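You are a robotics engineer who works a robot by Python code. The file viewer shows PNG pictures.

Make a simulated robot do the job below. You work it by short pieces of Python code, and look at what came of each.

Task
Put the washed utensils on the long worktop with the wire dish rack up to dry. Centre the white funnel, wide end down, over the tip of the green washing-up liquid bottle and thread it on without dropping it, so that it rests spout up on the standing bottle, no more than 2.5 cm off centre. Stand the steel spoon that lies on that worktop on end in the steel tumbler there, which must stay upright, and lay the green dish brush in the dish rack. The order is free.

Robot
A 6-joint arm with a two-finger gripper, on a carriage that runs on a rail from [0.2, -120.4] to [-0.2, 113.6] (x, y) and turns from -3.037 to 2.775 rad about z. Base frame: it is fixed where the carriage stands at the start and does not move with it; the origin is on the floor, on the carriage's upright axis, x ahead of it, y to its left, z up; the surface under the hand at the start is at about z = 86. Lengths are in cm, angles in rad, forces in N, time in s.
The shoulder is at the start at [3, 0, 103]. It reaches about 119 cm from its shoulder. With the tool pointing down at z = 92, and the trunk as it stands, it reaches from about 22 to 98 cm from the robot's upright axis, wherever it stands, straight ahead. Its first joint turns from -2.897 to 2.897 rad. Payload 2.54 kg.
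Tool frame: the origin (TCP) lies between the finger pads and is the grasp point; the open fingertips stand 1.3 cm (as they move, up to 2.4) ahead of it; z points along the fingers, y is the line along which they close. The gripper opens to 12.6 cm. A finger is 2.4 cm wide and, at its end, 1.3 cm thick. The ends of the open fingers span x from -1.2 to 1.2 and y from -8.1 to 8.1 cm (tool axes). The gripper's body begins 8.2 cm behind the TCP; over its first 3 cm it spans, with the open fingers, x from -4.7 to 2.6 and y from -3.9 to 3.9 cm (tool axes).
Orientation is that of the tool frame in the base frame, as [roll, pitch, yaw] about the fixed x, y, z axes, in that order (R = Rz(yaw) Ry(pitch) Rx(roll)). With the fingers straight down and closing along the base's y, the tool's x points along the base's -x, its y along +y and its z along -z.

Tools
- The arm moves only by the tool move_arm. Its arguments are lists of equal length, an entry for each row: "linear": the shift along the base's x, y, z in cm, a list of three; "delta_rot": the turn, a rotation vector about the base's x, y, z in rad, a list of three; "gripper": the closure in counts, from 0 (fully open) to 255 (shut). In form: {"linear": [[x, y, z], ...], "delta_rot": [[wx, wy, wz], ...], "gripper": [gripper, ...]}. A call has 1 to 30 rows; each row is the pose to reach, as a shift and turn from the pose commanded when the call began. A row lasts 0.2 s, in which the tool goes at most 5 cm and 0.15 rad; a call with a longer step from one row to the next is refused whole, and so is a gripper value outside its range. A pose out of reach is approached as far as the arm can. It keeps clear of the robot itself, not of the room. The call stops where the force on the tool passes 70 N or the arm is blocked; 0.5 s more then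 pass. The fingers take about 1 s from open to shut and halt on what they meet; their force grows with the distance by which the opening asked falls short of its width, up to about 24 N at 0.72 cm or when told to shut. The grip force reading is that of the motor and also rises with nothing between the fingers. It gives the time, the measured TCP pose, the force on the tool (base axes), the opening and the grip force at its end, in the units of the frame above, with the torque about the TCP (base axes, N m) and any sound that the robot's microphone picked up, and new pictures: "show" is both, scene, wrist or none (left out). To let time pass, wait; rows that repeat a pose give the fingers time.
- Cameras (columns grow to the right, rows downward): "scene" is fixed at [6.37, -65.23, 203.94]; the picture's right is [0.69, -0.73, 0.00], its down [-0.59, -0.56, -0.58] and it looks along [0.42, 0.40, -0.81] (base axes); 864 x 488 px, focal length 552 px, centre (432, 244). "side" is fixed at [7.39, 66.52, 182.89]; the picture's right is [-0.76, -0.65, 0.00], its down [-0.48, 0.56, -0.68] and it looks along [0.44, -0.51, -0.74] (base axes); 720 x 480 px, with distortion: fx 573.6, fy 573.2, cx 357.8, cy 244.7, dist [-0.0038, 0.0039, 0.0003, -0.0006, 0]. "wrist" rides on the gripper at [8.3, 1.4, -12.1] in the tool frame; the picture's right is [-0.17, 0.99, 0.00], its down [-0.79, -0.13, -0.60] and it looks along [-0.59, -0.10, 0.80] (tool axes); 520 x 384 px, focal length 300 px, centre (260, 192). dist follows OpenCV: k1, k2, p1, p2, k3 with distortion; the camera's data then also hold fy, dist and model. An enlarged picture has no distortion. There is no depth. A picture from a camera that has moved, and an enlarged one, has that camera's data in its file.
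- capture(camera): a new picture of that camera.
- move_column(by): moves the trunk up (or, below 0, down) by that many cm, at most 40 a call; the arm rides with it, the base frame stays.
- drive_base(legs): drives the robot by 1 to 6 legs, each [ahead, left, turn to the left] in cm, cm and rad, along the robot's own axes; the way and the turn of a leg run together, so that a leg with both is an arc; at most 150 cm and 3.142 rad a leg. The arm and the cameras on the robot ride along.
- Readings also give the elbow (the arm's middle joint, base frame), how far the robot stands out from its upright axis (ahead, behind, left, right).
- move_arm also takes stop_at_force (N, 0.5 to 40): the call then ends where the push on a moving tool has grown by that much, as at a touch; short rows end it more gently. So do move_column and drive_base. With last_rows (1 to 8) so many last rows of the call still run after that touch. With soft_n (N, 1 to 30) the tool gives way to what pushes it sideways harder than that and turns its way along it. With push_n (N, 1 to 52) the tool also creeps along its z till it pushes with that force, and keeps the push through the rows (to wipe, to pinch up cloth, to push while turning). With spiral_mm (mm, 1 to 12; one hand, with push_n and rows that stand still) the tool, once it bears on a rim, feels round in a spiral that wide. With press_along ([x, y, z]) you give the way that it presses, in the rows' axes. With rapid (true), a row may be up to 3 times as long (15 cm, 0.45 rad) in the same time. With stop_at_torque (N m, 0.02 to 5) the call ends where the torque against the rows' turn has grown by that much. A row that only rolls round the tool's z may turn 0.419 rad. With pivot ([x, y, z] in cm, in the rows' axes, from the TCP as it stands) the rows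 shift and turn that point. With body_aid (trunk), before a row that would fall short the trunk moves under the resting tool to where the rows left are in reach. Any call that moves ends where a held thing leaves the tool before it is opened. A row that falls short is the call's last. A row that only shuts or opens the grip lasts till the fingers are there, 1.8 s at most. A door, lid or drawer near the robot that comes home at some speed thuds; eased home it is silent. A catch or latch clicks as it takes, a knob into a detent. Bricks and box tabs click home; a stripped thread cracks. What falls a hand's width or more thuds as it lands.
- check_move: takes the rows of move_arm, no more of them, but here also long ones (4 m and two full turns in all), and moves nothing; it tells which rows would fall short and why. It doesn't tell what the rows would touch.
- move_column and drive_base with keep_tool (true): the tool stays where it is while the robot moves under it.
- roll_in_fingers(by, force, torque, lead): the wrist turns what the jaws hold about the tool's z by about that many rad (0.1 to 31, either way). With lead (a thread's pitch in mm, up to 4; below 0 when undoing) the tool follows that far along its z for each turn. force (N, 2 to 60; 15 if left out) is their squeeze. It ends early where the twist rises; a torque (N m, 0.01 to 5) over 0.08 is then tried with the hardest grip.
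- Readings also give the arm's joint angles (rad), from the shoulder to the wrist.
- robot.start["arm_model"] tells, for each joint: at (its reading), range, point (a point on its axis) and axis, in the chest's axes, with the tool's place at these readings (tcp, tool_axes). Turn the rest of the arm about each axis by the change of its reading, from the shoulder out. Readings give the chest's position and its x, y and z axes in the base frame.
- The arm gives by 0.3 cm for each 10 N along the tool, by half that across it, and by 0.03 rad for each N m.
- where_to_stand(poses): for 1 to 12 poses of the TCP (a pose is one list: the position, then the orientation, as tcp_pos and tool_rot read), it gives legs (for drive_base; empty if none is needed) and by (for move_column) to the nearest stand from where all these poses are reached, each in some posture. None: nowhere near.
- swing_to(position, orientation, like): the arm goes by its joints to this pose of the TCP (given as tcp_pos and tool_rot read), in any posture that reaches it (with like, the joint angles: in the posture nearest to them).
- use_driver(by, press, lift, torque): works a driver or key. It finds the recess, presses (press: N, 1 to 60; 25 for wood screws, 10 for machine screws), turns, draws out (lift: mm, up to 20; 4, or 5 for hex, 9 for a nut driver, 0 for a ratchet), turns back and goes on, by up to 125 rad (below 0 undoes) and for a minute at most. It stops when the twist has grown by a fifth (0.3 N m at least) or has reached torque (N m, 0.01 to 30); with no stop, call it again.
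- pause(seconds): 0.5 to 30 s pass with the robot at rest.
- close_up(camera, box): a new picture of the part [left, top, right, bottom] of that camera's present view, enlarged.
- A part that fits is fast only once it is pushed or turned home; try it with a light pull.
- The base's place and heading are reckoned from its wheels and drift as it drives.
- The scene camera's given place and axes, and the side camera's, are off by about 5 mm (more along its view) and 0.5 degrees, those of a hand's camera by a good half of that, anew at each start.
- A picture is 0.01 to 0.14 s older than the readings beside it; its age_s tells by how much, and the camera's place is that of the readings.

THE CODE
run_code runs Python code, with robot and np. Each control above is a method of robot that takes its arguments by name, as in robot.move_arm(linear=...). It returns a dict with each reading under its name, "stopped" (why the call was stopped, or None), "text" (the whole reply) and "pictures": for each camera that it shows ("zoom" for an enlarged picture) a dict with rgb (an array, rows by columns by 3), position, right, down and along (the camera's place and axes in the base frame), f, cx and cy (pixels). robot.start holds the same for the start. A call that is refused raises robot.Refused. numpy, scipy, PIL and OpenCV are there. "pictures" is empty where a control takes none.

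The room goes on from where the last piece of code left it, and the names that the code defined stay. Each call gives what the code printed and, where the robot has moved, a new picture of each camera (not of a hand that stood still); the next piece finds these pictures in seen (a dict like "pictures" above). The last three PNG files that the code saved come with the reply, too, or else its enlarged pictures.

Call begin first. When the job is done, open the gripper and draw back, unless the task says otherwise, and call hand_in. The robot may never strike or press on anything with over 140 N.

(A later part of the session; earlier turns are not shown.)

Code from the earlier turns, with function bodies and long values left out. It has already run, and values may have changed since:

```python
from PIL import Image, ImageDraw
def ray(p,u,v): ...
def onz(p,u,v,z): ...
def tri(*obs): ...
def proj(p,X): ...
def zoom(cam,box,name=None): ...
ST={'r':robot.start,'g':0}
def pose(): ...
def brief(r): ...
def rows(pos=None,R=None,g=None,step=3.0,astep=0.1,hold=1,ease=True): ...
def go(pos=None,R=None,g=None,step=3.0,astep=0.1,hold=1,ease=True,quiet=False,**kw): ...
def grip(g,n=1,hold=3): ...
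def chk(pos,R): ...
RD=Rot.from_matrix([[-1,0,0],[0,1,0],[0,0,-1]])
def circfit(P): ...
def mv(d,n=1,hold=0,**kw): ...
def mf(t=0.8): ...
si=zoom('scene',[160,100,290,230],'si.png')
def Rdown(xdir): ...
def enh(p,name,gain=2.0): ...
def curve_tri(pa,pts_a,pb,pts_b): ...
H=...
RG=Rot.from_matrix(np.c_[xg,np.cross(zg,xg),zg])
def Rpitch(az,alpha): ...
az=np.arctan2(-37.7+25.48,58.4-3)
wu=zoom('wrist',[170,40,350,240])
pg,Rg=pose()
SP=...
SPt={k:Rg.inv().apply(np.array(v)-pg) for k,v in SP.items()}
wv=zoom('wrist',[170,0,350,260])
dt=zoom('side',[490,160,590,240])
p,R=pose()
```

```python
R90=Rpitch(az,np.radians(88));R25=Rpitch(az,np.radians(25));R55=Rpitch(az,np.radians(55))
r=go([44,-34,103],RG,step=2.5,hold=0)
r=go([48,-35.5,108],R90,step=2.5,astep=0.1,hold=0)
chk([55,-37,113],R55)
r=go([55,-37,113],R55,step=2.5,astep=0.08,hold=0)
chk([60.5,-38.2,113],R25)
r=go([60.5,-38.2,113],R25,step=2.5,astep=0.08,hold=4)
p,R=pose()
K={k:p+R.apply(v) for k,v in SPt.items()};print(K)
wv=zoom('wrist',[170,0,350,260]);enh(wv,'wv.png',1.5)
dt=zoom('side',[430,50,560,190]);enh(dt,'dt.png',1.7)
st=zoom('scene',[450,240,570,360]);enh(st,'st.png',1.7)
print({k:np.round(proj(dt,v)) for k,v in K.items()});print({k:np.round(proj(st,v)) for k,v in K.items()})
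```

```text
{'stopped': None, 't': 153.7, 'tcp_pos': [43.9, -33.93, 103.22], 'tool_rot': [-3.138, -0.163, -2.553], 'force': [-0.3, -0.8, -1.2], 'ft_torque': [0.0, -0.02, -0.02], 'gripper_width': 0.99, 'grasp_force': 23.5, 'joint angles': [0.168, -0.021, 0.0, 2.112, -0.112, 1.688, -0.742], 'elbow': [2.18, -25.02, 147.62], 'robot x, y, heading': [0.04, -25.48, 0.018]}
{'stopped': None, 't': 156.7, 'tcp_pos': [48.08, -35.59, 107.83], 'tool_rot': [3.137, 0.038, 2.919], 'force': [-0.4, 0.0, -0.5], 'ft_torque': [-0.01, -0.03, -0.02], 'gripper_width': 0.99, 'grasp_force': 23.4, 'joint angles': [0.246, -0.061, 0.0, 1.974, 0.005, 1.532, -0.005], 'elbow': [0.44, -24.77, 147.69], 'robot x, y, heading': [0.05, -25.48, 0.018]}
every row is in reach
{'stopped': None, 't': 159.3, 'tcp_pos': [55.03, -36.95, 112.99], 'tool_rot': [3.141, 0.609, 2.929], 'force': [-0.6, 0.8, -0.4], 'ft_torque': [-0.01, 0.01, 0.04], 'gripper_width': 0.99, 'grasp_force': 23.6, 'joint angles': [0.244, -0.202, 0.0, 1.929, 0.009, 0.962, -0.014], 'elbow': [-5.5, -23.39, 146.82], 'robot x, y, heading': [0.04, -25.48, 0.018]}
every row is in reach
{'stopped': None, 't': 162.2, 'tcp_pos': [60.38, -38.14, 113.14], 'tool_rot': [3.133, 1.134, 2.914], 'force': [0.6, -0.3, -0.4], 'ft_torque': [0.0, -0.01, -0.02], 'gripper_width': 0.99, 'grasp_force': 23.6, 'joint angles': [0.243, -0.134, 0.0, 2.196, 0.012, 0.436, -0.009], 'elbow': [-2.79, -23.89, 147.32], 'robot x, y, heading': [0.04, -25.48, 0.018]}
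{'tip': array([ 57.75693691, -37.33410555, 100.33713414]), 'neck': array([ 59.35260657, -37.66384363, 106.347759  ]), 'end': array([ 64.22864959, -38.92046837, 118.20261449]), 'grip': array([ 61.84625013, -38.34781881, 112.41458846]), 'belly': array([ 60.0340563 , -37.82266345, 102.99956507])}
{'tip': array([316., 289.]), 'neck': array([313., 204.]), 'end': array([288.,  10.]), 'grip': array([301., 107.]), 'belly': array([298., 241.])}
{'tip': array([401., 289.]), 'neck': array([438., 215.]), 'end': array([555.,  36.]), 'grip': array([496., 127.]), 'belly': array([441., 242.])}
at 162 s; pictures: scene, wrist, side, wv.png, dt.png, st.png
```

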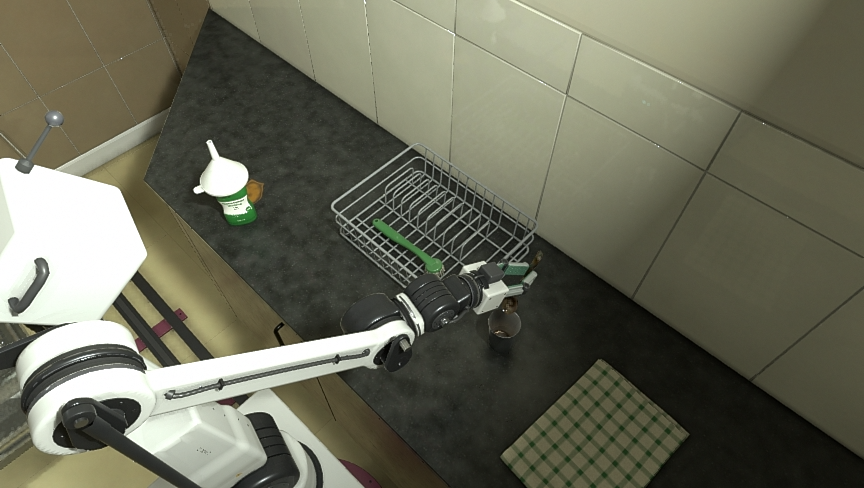

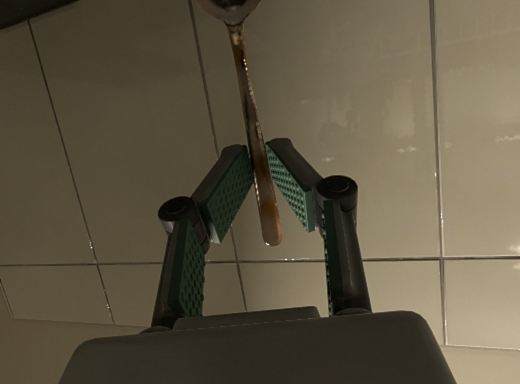

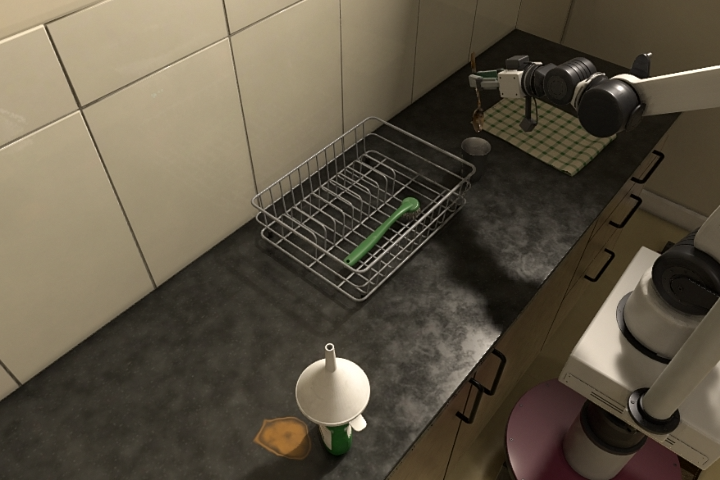

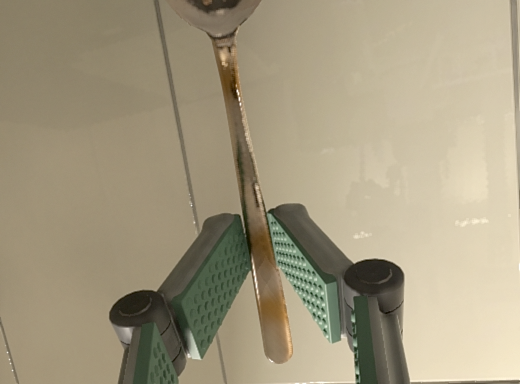

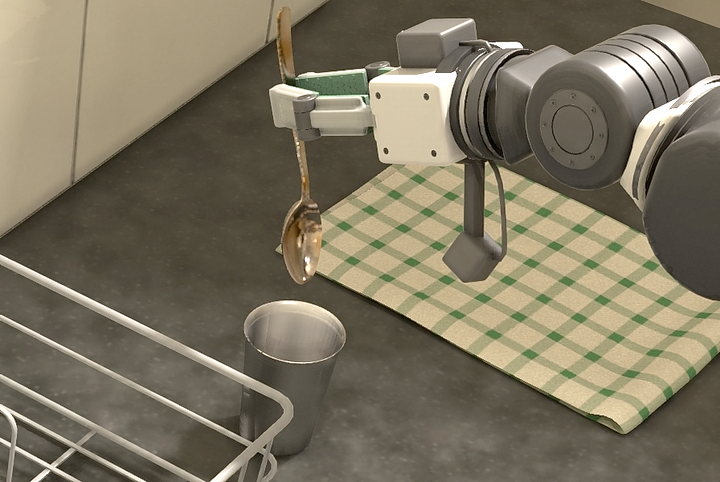

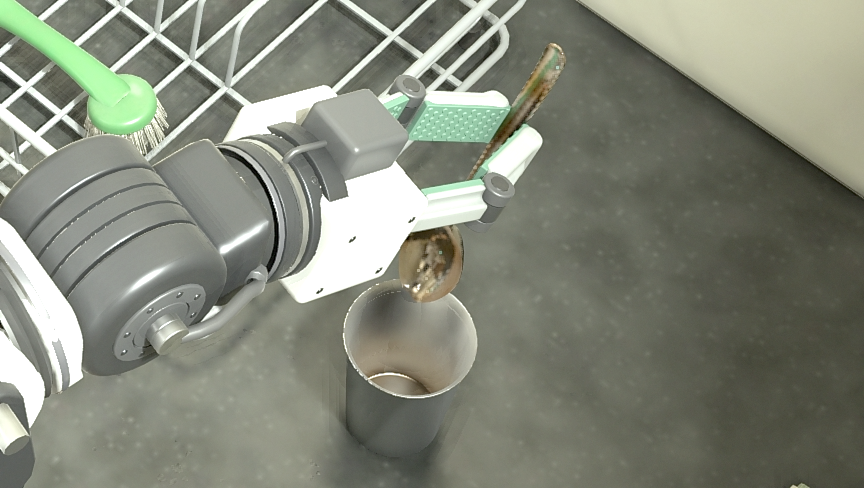

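```python
print('tip',tri((st,421,301),(dt,302,283)),K['tip'])
print('end',tri((st,555,44),(dt,285,7)),K['end'])
print('rim',tri((st,410,338),(dt,295,331)))
print(proj(st,[58.4,-37.7,95.8]),proj(dt,[58.4,-37.7,95.8]))
print('wrist neck',proj(wv,K['neck']),'end',proj(wv,K['end']))
im=Image.fromarray(st['rgb']).crop((330,190,530,420)).resize((800,920),Image.LANCZOS);im.save('c1.png')
```

```text
tip (array([ 58.9 , -38.2 ,  99.41]), [0.46, 0.46]) [ 57.75693691 -37.33410555 100.33713414]
end (array([ 64.31, -39.09, 118.09]), [0.31, 0.31]) [ 64.22864959 -38.92046837 118.20261449]
rim (array([ 58.73, -38.15,  95.37]), [0.45, 0.45])
[404.97765043 326.2404259 ] [300.99699261 335.20167085]
wrist neck [220.58366189  32.66782749] end [281.81528247 367.88486729]
at 162 s; pictures: c1.png
```

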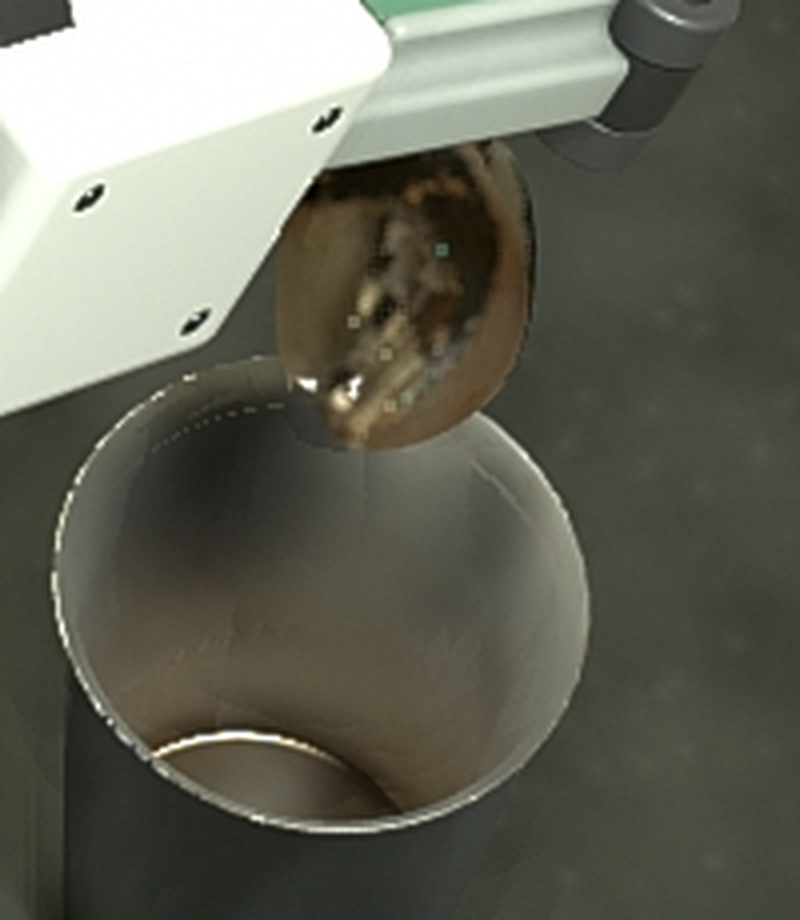

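```python
print('tip',tri((st,407.5,298.7),(dt,305,283)))
chk([60.55,-38.35,98.5],R25)
r=go([60.55,-38.35,110],R25,step=1.2,hold=2)
r=go([60.55,-38.35,102.5],R25,step=0.6,ease=False,hold=3,stop_at_force=2.5)
p,R=pose();K={k:p+R.apply(v) for k,v in SPt.items()};print(K)
wv=robot.capture(camera='wrist')['pictures']['wrist'];enh(wv,'wv.png',1.7)
dt=zoom('side',[440,85,540,190]);enh(dt,'dt.png',1.7)
st=zoom('scene',[460,265,560,360]);enh(st,'st.png',1.7)
```

```text
tip (array([ 58.37, -37.71,  99.89]), [0.54, 0.54])
every row is in reach
{'stopped': None, 't': 163.5, 'tcp_pos': [60.67, -38.35, 109.98], 'tool_rot': [-3.132, 1.132, 2.929], 'force': [-0.6, -0.5, 0.5], 'ft_torque': [-0.03, 0.0, 0.0], 'gripper_width': 0.99, 'grasp_force': 23.3, 'joint angles': [0.243, -0.066, 0.0, 2.304, 0.007, 0.438, -0.012], 'elbow': [0.26, -24.72, 147.81], 'robot x, y, heading': [0.04, -25.48, 0.018]}
{'stopped': None, 't': 167.2, 'tcp_pos': [60.51, -38.43, 102.63], 'tool_rot': [3.133, 1.139, 2.924], 'force': [0.3, -0.7, -0.5], 'ft_torque': [-0.03, 0.01, 0.02], 'gripper_width': 0.99, 'grasp_force': 23.8, 'joint angles': [0.253, 0.124, 0.0, 2.58, 0.054, 0.433, -0.056], 'elbow': [8.45, -26.43, 147.37], 'robot x, y, heading': [0.04, -25.48, 0.018]}
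{'tip': array([ 57.94154727, -37.66420275,  89.81360795]), 'neck': array([ 59.51107025, -37.97147569,  95.83230224]), 'end': array([ 64.34149771, -39.16646835, 107.71217863]), 'grip': array([ 61.98177848, -38.62392519, 101.91197415]), 'belly': array([ 60.21041168, -38.12708532,  92.48764872])}
at 167 s; pictures: scene, wrist, side, wv.png, dt.png, st.png
```

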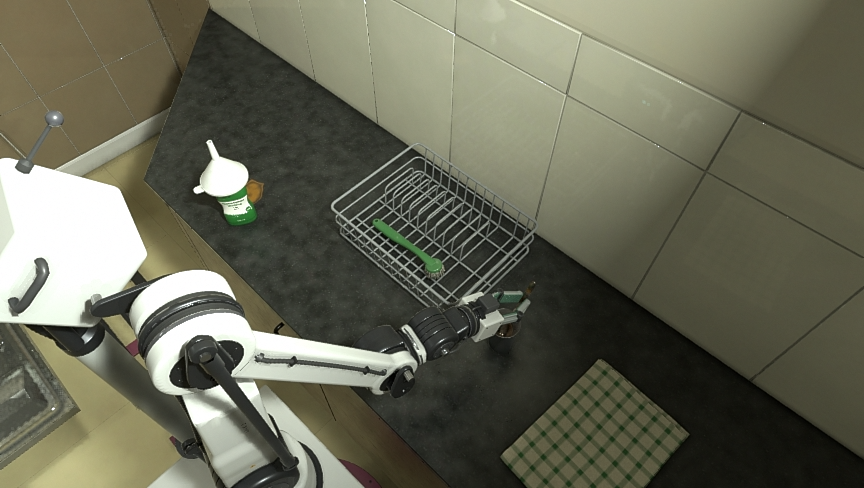

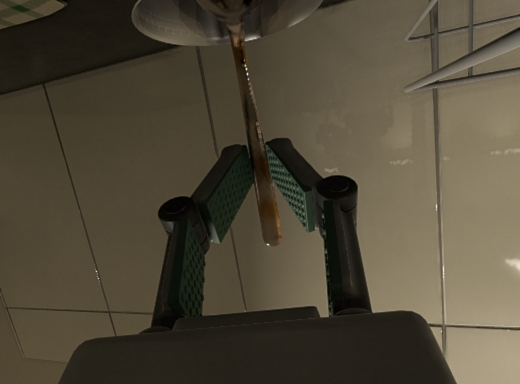

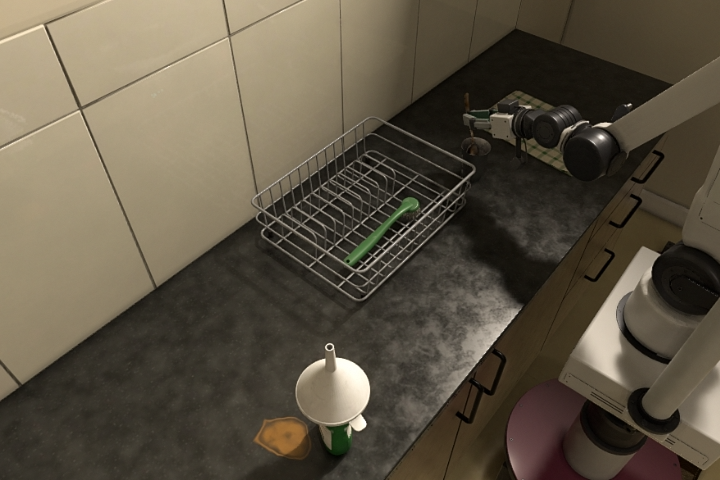

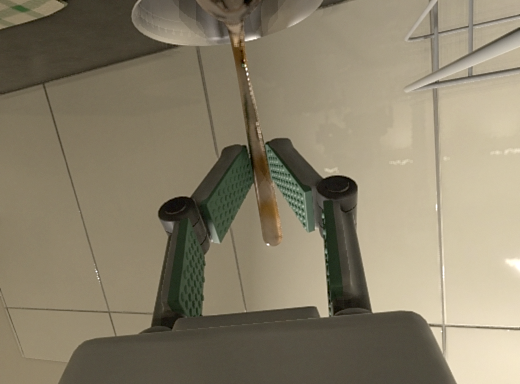

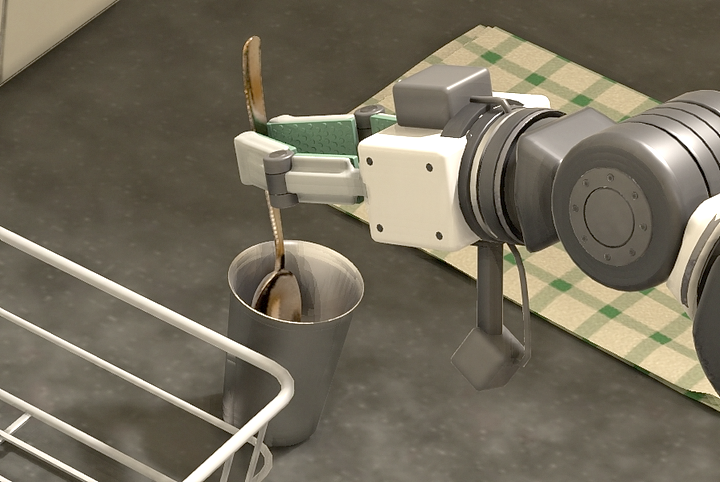

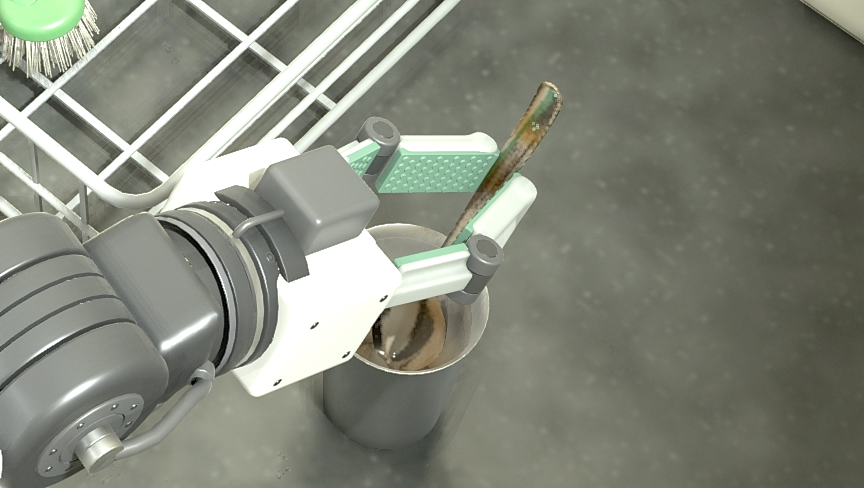

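```python
mv([-0.25,0.05,-2.2],n=8,hold=2,stop_at_force=2.2)
if not ST['r']['stopped']:
    mv([0,0,-2.0],n=20,stop_at_force=2.2)
mf()
p,R=pose();K={k:p+R.apply(v) for k,v in SPt.items()};print(K)
wv=robot.capture(camera='wrist')['pictures']['wrist'];enh(wv,'wv.png',1.7)
dt=zoom('side',[440,85,540,190]);enh(dt,'dt.png',1.7)
st=zoom('scene',[460,265,560,360]);enh(st,'st.png',1.7)
```

```text
None [60.3, -38.45, 100.23] [0.3, 0.1, -0.7] [-0.28, -0.09, -1.13] 0.99
stopped in row 11: the force on the tool changed by as much as was asked; the commanded pose now lies on the row's line, as far along as the tool got [60.28, -38.4, 99.47] [-0.5, 0.0, -0.7] None 0.99
mean [0.21, 0.3, -0.37] [-0.02, 0.02, 0.0] [60.28, -38.41, 99.47]
{'tip': array([ 57.71154727, -37.64420275,  86.65360795]), 'neck': array([ 59.28107025, -37.95147569,  92.67230224]), 'end': array([ 64.11149771, -39.14646835, 104.55217863]), 'grip': array([ 61.75177848, -38.60392519,  98.75197415]), 'belly': array([ 59.98041168, -38.10708532,  89.32764872])}
at 173 s; pictures: scene, wrist, side, wv.png, dt.png, st.png
```

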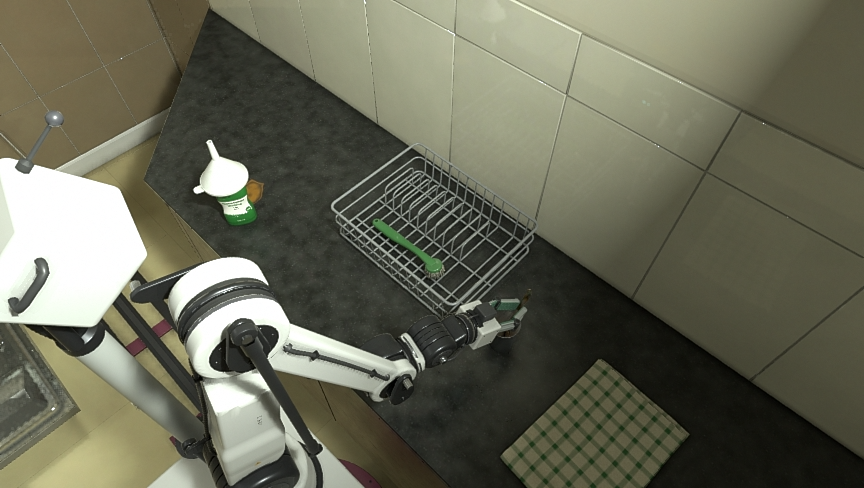

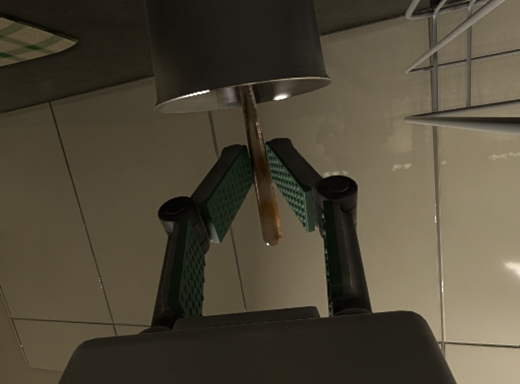

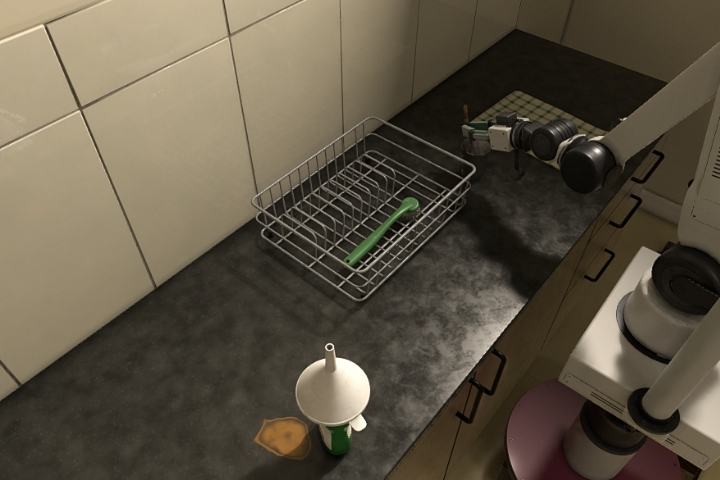

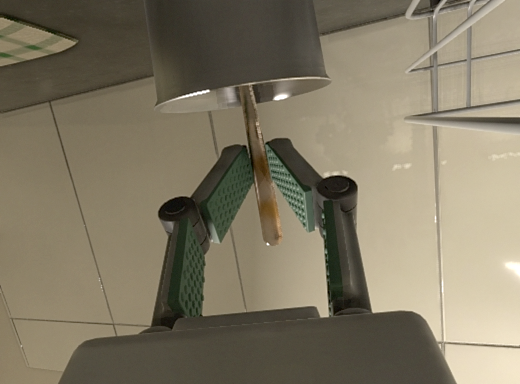

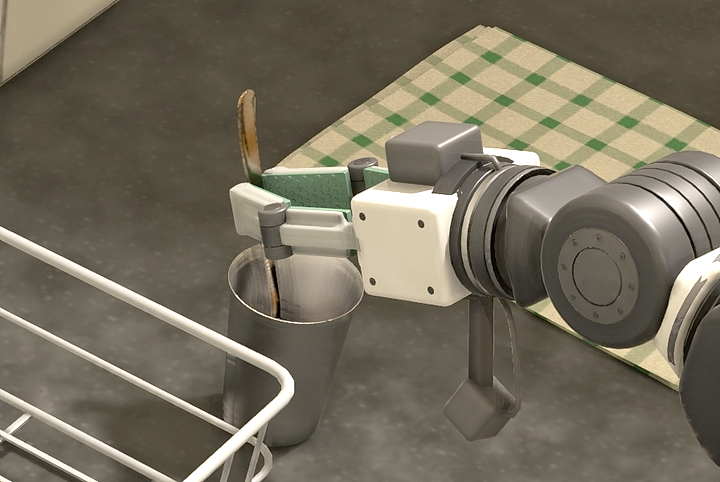

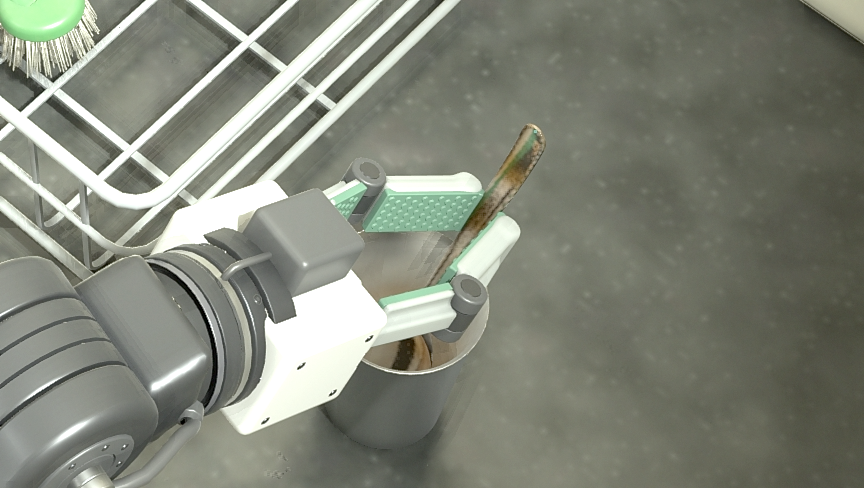

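```python
mv([0,0,-0.9],n=12,stop_at_force=3.0);mf()
p,R=pose();K={k:p+R.apply(v) for k,v in SPt.items()};print(K)
wv=robot.capture(camera='wrist')['pictures']['wrist'];enh(wv,'wv.png',1.7)
```

```text
stopped in row 3: the force on the tool changed by as much as was asked; the commanded pose now lies on the row's line, as far along as the tool got [60.3, -38.41, 99.45] [-0.5, 0.1, 1.4] None 0.99
mean [0.18, -0.22, 0.39] [0.01, -0.01, -0.01] [60.3, -38.41, 99.45]
{'tip': array([ 57.73154727, -37.64420275,  86.63360795]), 'neck': array([ 59.30107025, -37.95147569,  92.65230224]), 'end': array([ 64.13149771, -39.14646835, 104.53217863]), 'grip': array([ 61.77177848, -38.60392519,  98.73197415]), 'belly': array([ 60.00041168, -38.10708532,  89.30764872])}
at 175 s; pictures: scene, wrist, side, wv.png
```

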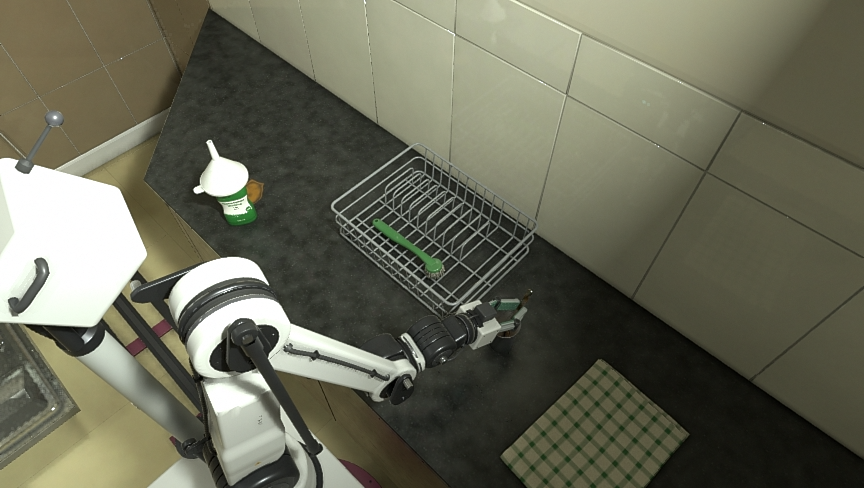

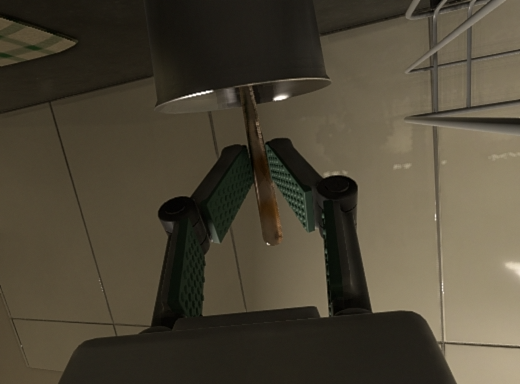

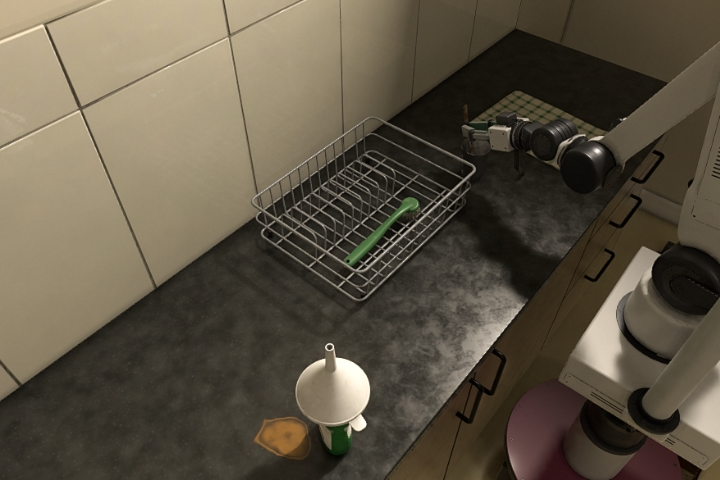

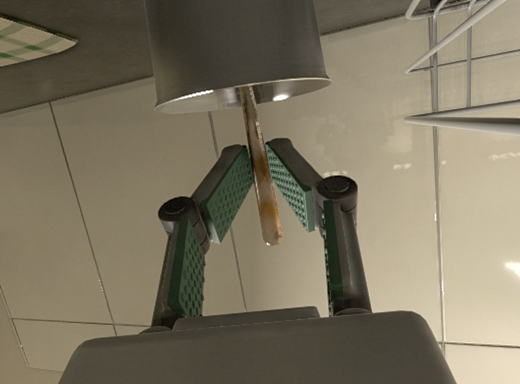

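```python
r=grip(222,n=8,hold=2)
r=grip(170,n=5,hold=4)
wv=robot.capture(camera='wrist')['pictures']['wrist'];enh(wv,'wv.png',1.7)
dt=zoom('side',[440,85,540,190]);enh(dt,'dt.png',1.7)
st=zoom('scene',[460,265,560,360]);enh(st,'st.png',1.7)
```

```text
{'stopped': None, 't': 177.3, 'tcp_pos': [60.3, -38.41, 99.45], 'tool_rot': [3.132, 1.137, 2.922], 'force': [0.5, 0.7, 0.4], 'ft_torque': [-0.02, -0.02, 0.01], 'gripper_width': 1.52, 'grasp_force': 0.0, 'joint angles': [0.253, 0.216, 0.0, 2.7, 0.052, 0.433, -0.054], 'elbow': [12.56, -27.65, 146.14], 'robot x, y, heading': [0.04, -25.48, 0.018]}
{'stopped': None, 't': 180.3, 'tcp_pos': [60.3, -38.41, 99.45], 'tool_rot': [3.132, 1.137, 2.922], 'force': [0.0, -0.2, -0.4], 'ft_torque': [0.02, -0.02, 0.0], 'gripper_width': 4.0, 'grasp_force': 0.0, 'joint angles': [0.253, 0.216, 0.0, 2.7, 0.052, 0.433, -0.054], 'elbow': [12.01, -27.42, 146.6], 'robot x, y, heading': [0.04, -25.48, 0.018]}
at 180 s; pictures: scene, wrist, side, wv.png, dt.png, st.png
```

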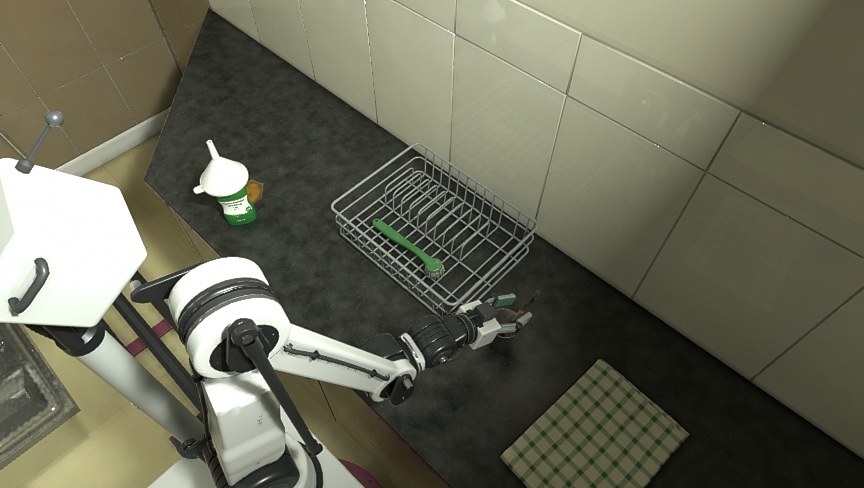

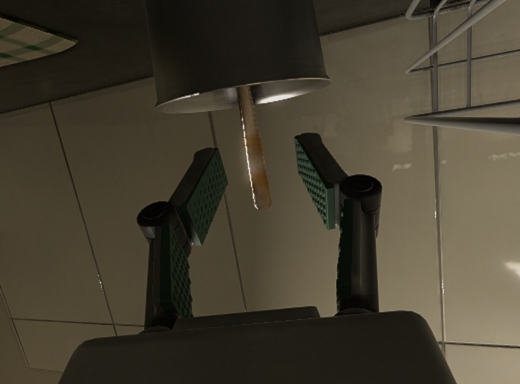

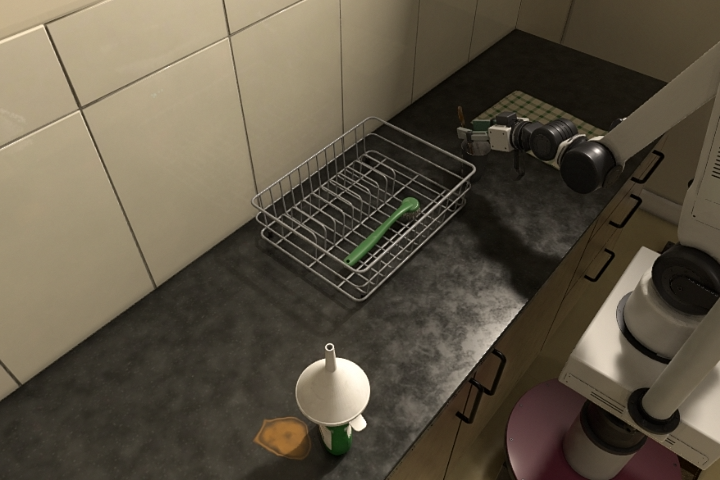

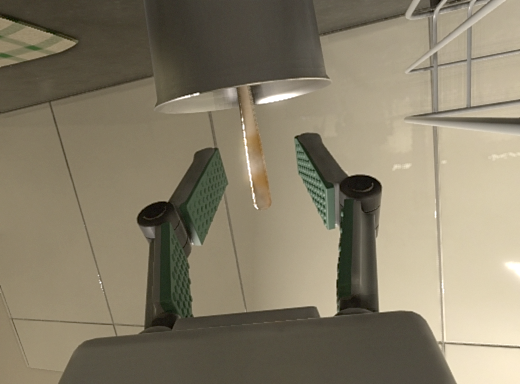

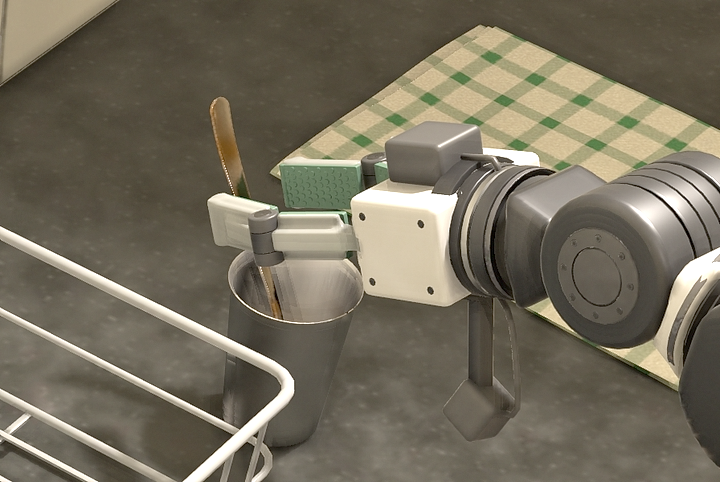

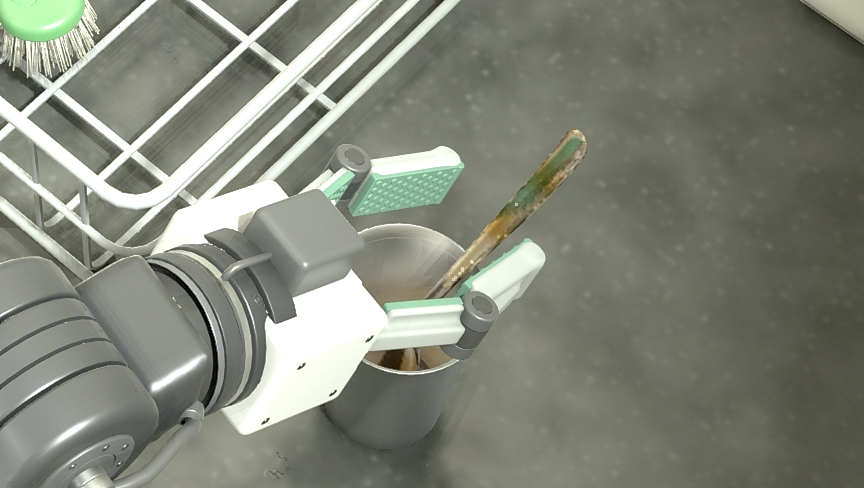

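```python
chk([56.5,-37.6,106],R25)
r=go([56.8,-37.65,105],R25,step=1.2,hold=1,stop_at_force=4)
r=go([56,-37.5,116],R25,step=2.5,hold=0)
r=go([46,-30,128],RD,step=3,astep=0.11,hold=1)
r=grip(0,n=3,hold=4)
r=mf(3.0);print(r['text'])
dt=zoom('side',[330,90,520,280]);enh(dt,'dt.png',1.6)
st=zoom('scene',[460,265,570,365]);enh(st,'st.png',1.6)
df=zoom('side',[250,300,410,465],'df.png')
sf=robot.close_up(camera='scene',box=[160,100,290,230])['pictures']['zoom']
print('funnel',tri((sf,373,157),(df,358.5,137)),np.abs(sf['rgb'].astype(float)-si['rgb'])[140:470,310:560].mean())
```

```text
every row is in reach
{'stopped': None, 't': 183.7, 'tcp_pos': [56.9, -37.59, 105.19], 'tool_rot': [-3.135, 1.131, 2.928], 'force': [0.6, 0.3, 0.1], 'ft_torque': [0.0, 0.0, -0.02], 'gripper_width': 4.0, 'grasp_force': 0.0, 'joint angles': [0.246, -0.04, 0.0, 2.475, 0.014, 0.44, -0.019], 'elbow': [1.11, -24.96, 147.53], 'robot x, y, heading': [0.04, -25.48, 0.018]}
{'stopped': None, 't': 185.4, 'tcp_pos': [55.75, -37.5, 115.85], 'tool_rot': [-3.14, 1.136, 2.922], 'force': [0.6, -0.7, 0.2], 'ft_torque': [0.0, 0.02, 0.02], 'gripper_width': 4.0, 'grasp_force': 0.0, 'joint angles': [0.253, -0.307, 0.0, 2.072, 0.031, 0.435, -0.035], 'elbow': [-10.19, -22.44, 145.66], 'robot x, y, heading': [0.04, -25.48, 0.018]}
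{'stopped': None, 't': 189.1, 'tcp_pos': [46.15, -29.99, 127.99], 'tool_rot': [3.137, 0.005, 3.139], 'force': [-0.5, -0.3, -0.3], 'ft_torque': [0.02, -0.03, 0.03], 'gripper_width': 4.0, 'grasp_force': 0.0, 'joint angles': [0.129, -0.176, 0.0, 1.461, 0.005, 1.567, -0.106], 'elbow': [-4.56, -24.4, 147.02], 'robot x, y, heading': [0.05, -25.48, 0.018]}
{'stopped': None, 't': 191.9, 'tcp_pos': [46.15, -29.99, 127.99], 'tool_rot': [3.139, 0.005, 3.139], 'force': [-0.4, -0.5, 0.6], 'ft_torque': [-0.02, -0.03, 0.04], 'gripper_width': 12.44, 'grasp_force': 0.1, 'joint angles': [0.131, -0.176, 0.0, 1.461, 0.005, 1.567, -0.106], 'elbow': [-4.56, -24.4, 147.02], 'robot x, y, heading': [0.04, -25.48, 0.018]}
mean [0.15, 0.02, -0.11] [0.02, 0.01, 0.02] [46.15, -29.99, 127.99]
t: 194.9
tcp_pos: [46.15, -29.99, 127.99]
tool_rot: [3.137, 0.005, 3.139]
force: [1.0, 1.1, -0.4]
mean force: [0.15, 0.02, -0.11]
ft_torque: [0.02, 0.01, 0.02]
gripper_width: 12.44
grasp_force: 0.1
joint angles: [0.131, -0.176, 0.0, 1.461, 0.005, 1.567, -0.106]
elbow: [-4.56, -24.4, 147.02]
trunk travel left (down, up): [-25.0, 24.0]
robot x, y, heading: [0.04, -25.48, 0.018]
stands out: [50.7, 23.8, 162.2, 118.2]
chest position: [0.12, -25.31, 102.94]
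chest axes: [[0.9998, 0.0199, 0.0], [-0.0199, 0.9998, 0.0], [0.0, 0.0, 1.0]]
funnel (array([ 38.89,  36.01, 114.19]), [0.01, 0.01]) 9.391268686868687
at 195 s; pictures: scene, wrist, side, dt.png, st.png, df.png
```

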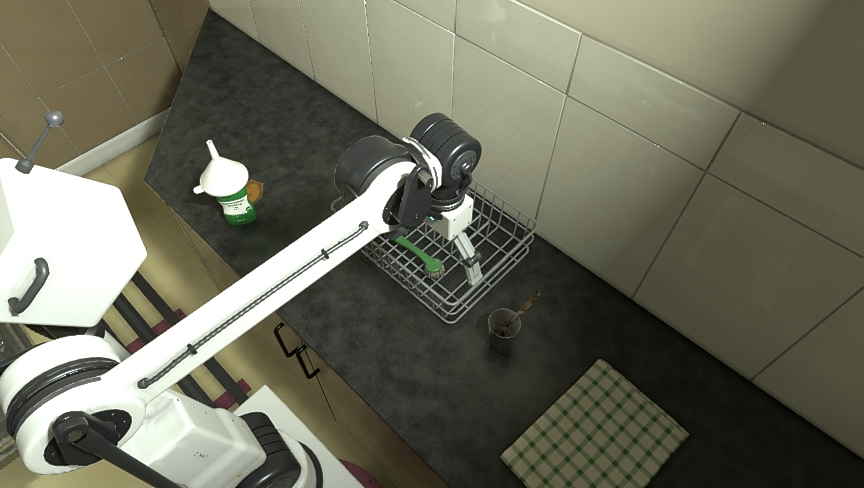

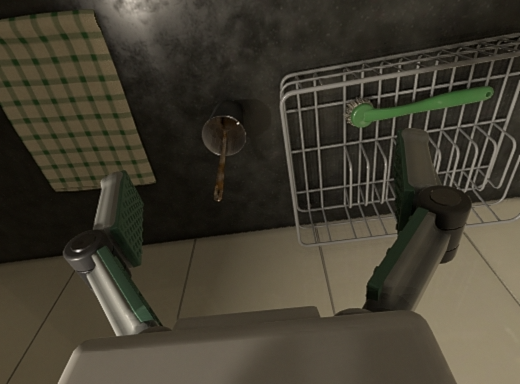

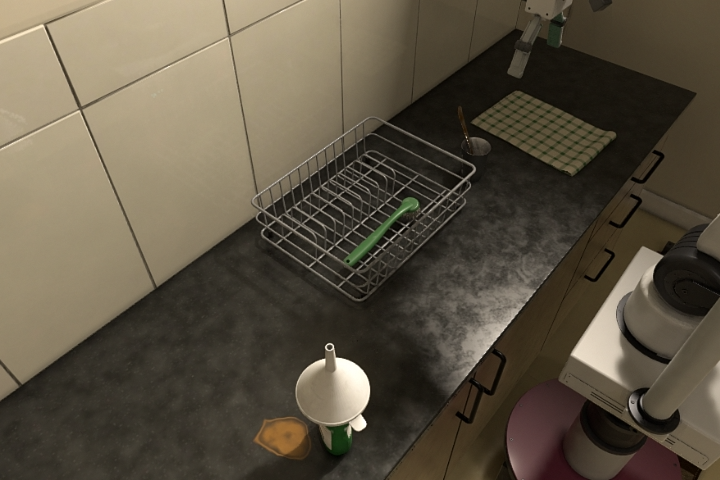

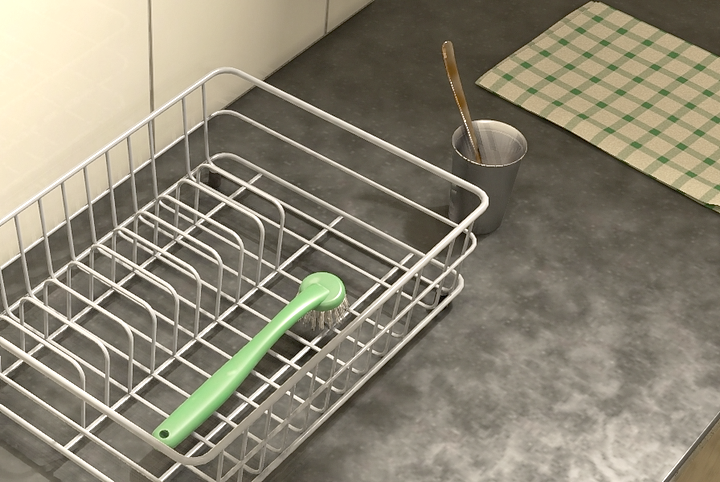

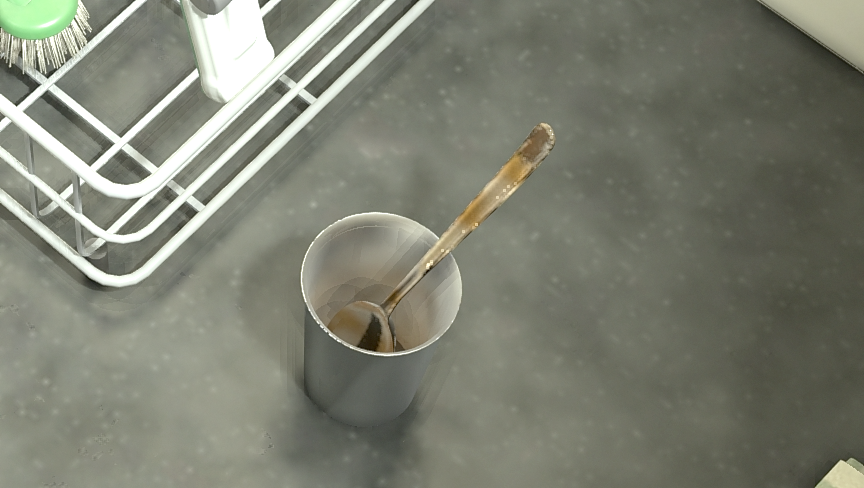

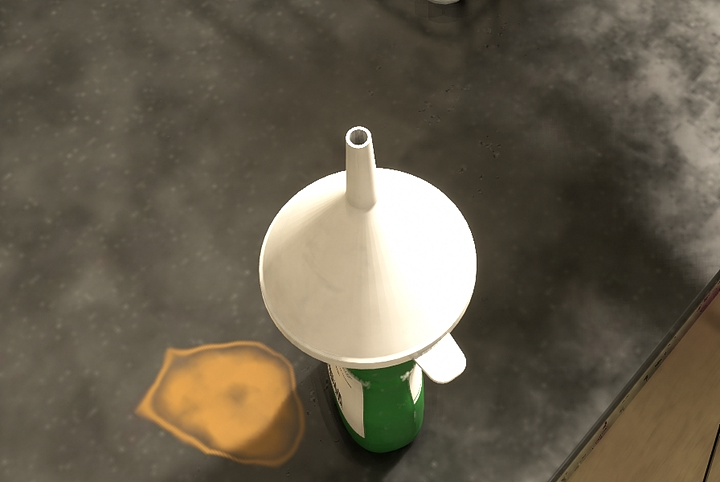

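```python
e,_=tri((st,546,125),(dt,446,42));print('spoon end',e,'lean about',np.degrees(np.arccos((e[2]-86.3)/19.0)))
print('tumbler rim',tri((st,381.5,284),(dt,489.5,143)),'was 58.76 -38.14 95.25')
r=mf(6.0)
st2=zoom('scene',[460,265,570,365]);enh(st2,'st2.png',1.6)
df2=zoom('side',[250,300,410,465],'df2.png')
```

```text
spoon end [ 66.35 -40.25 102.36] lean about 32.299857962046566
tumbler rim (array([ 58.75, -38.15,  95.29]), [0.44, 0.44]) was 58.76 -38.14 95.25
mean [-0.04, -0.04, -0.03] [-0.01, -0.02, 0.01] [46.15, -29.99, 127.99]
at 201 s; pictures: scene, wrist, side, st2.png, df2.png
```

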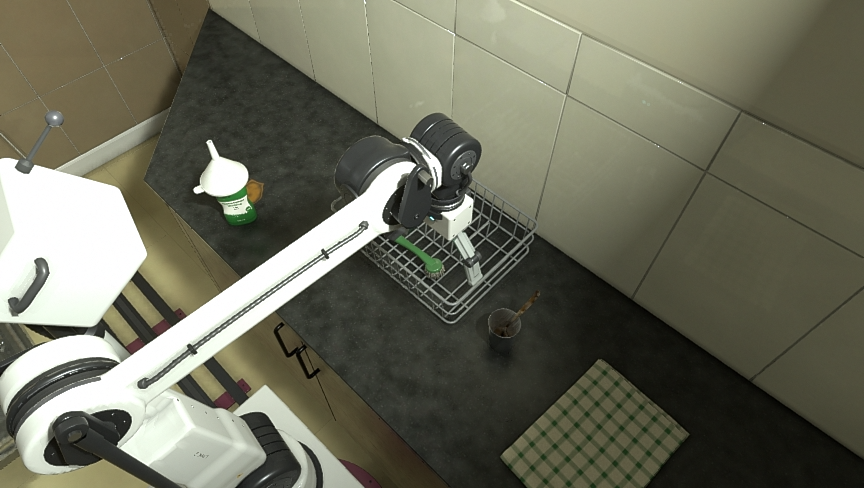

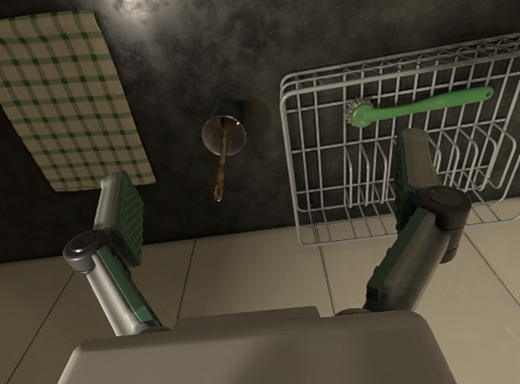

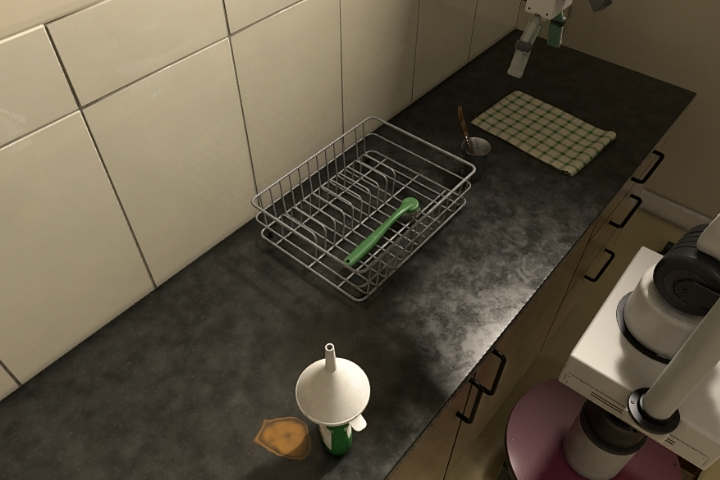

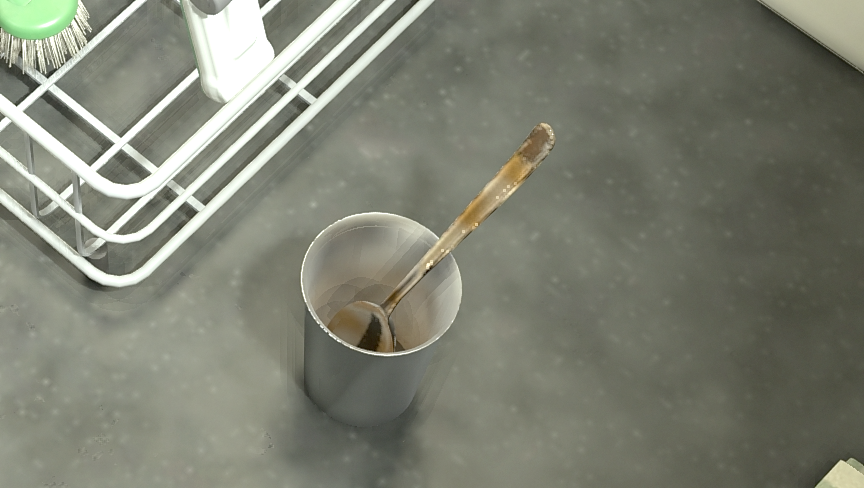

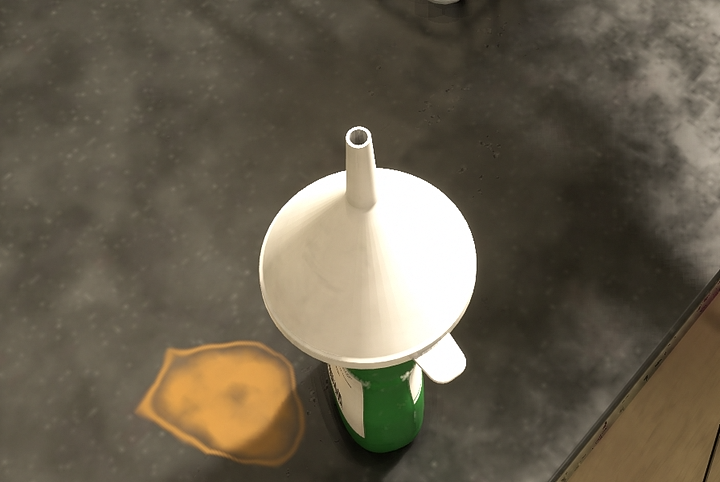

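Request:
hand_in()

```text
Handed in.
```

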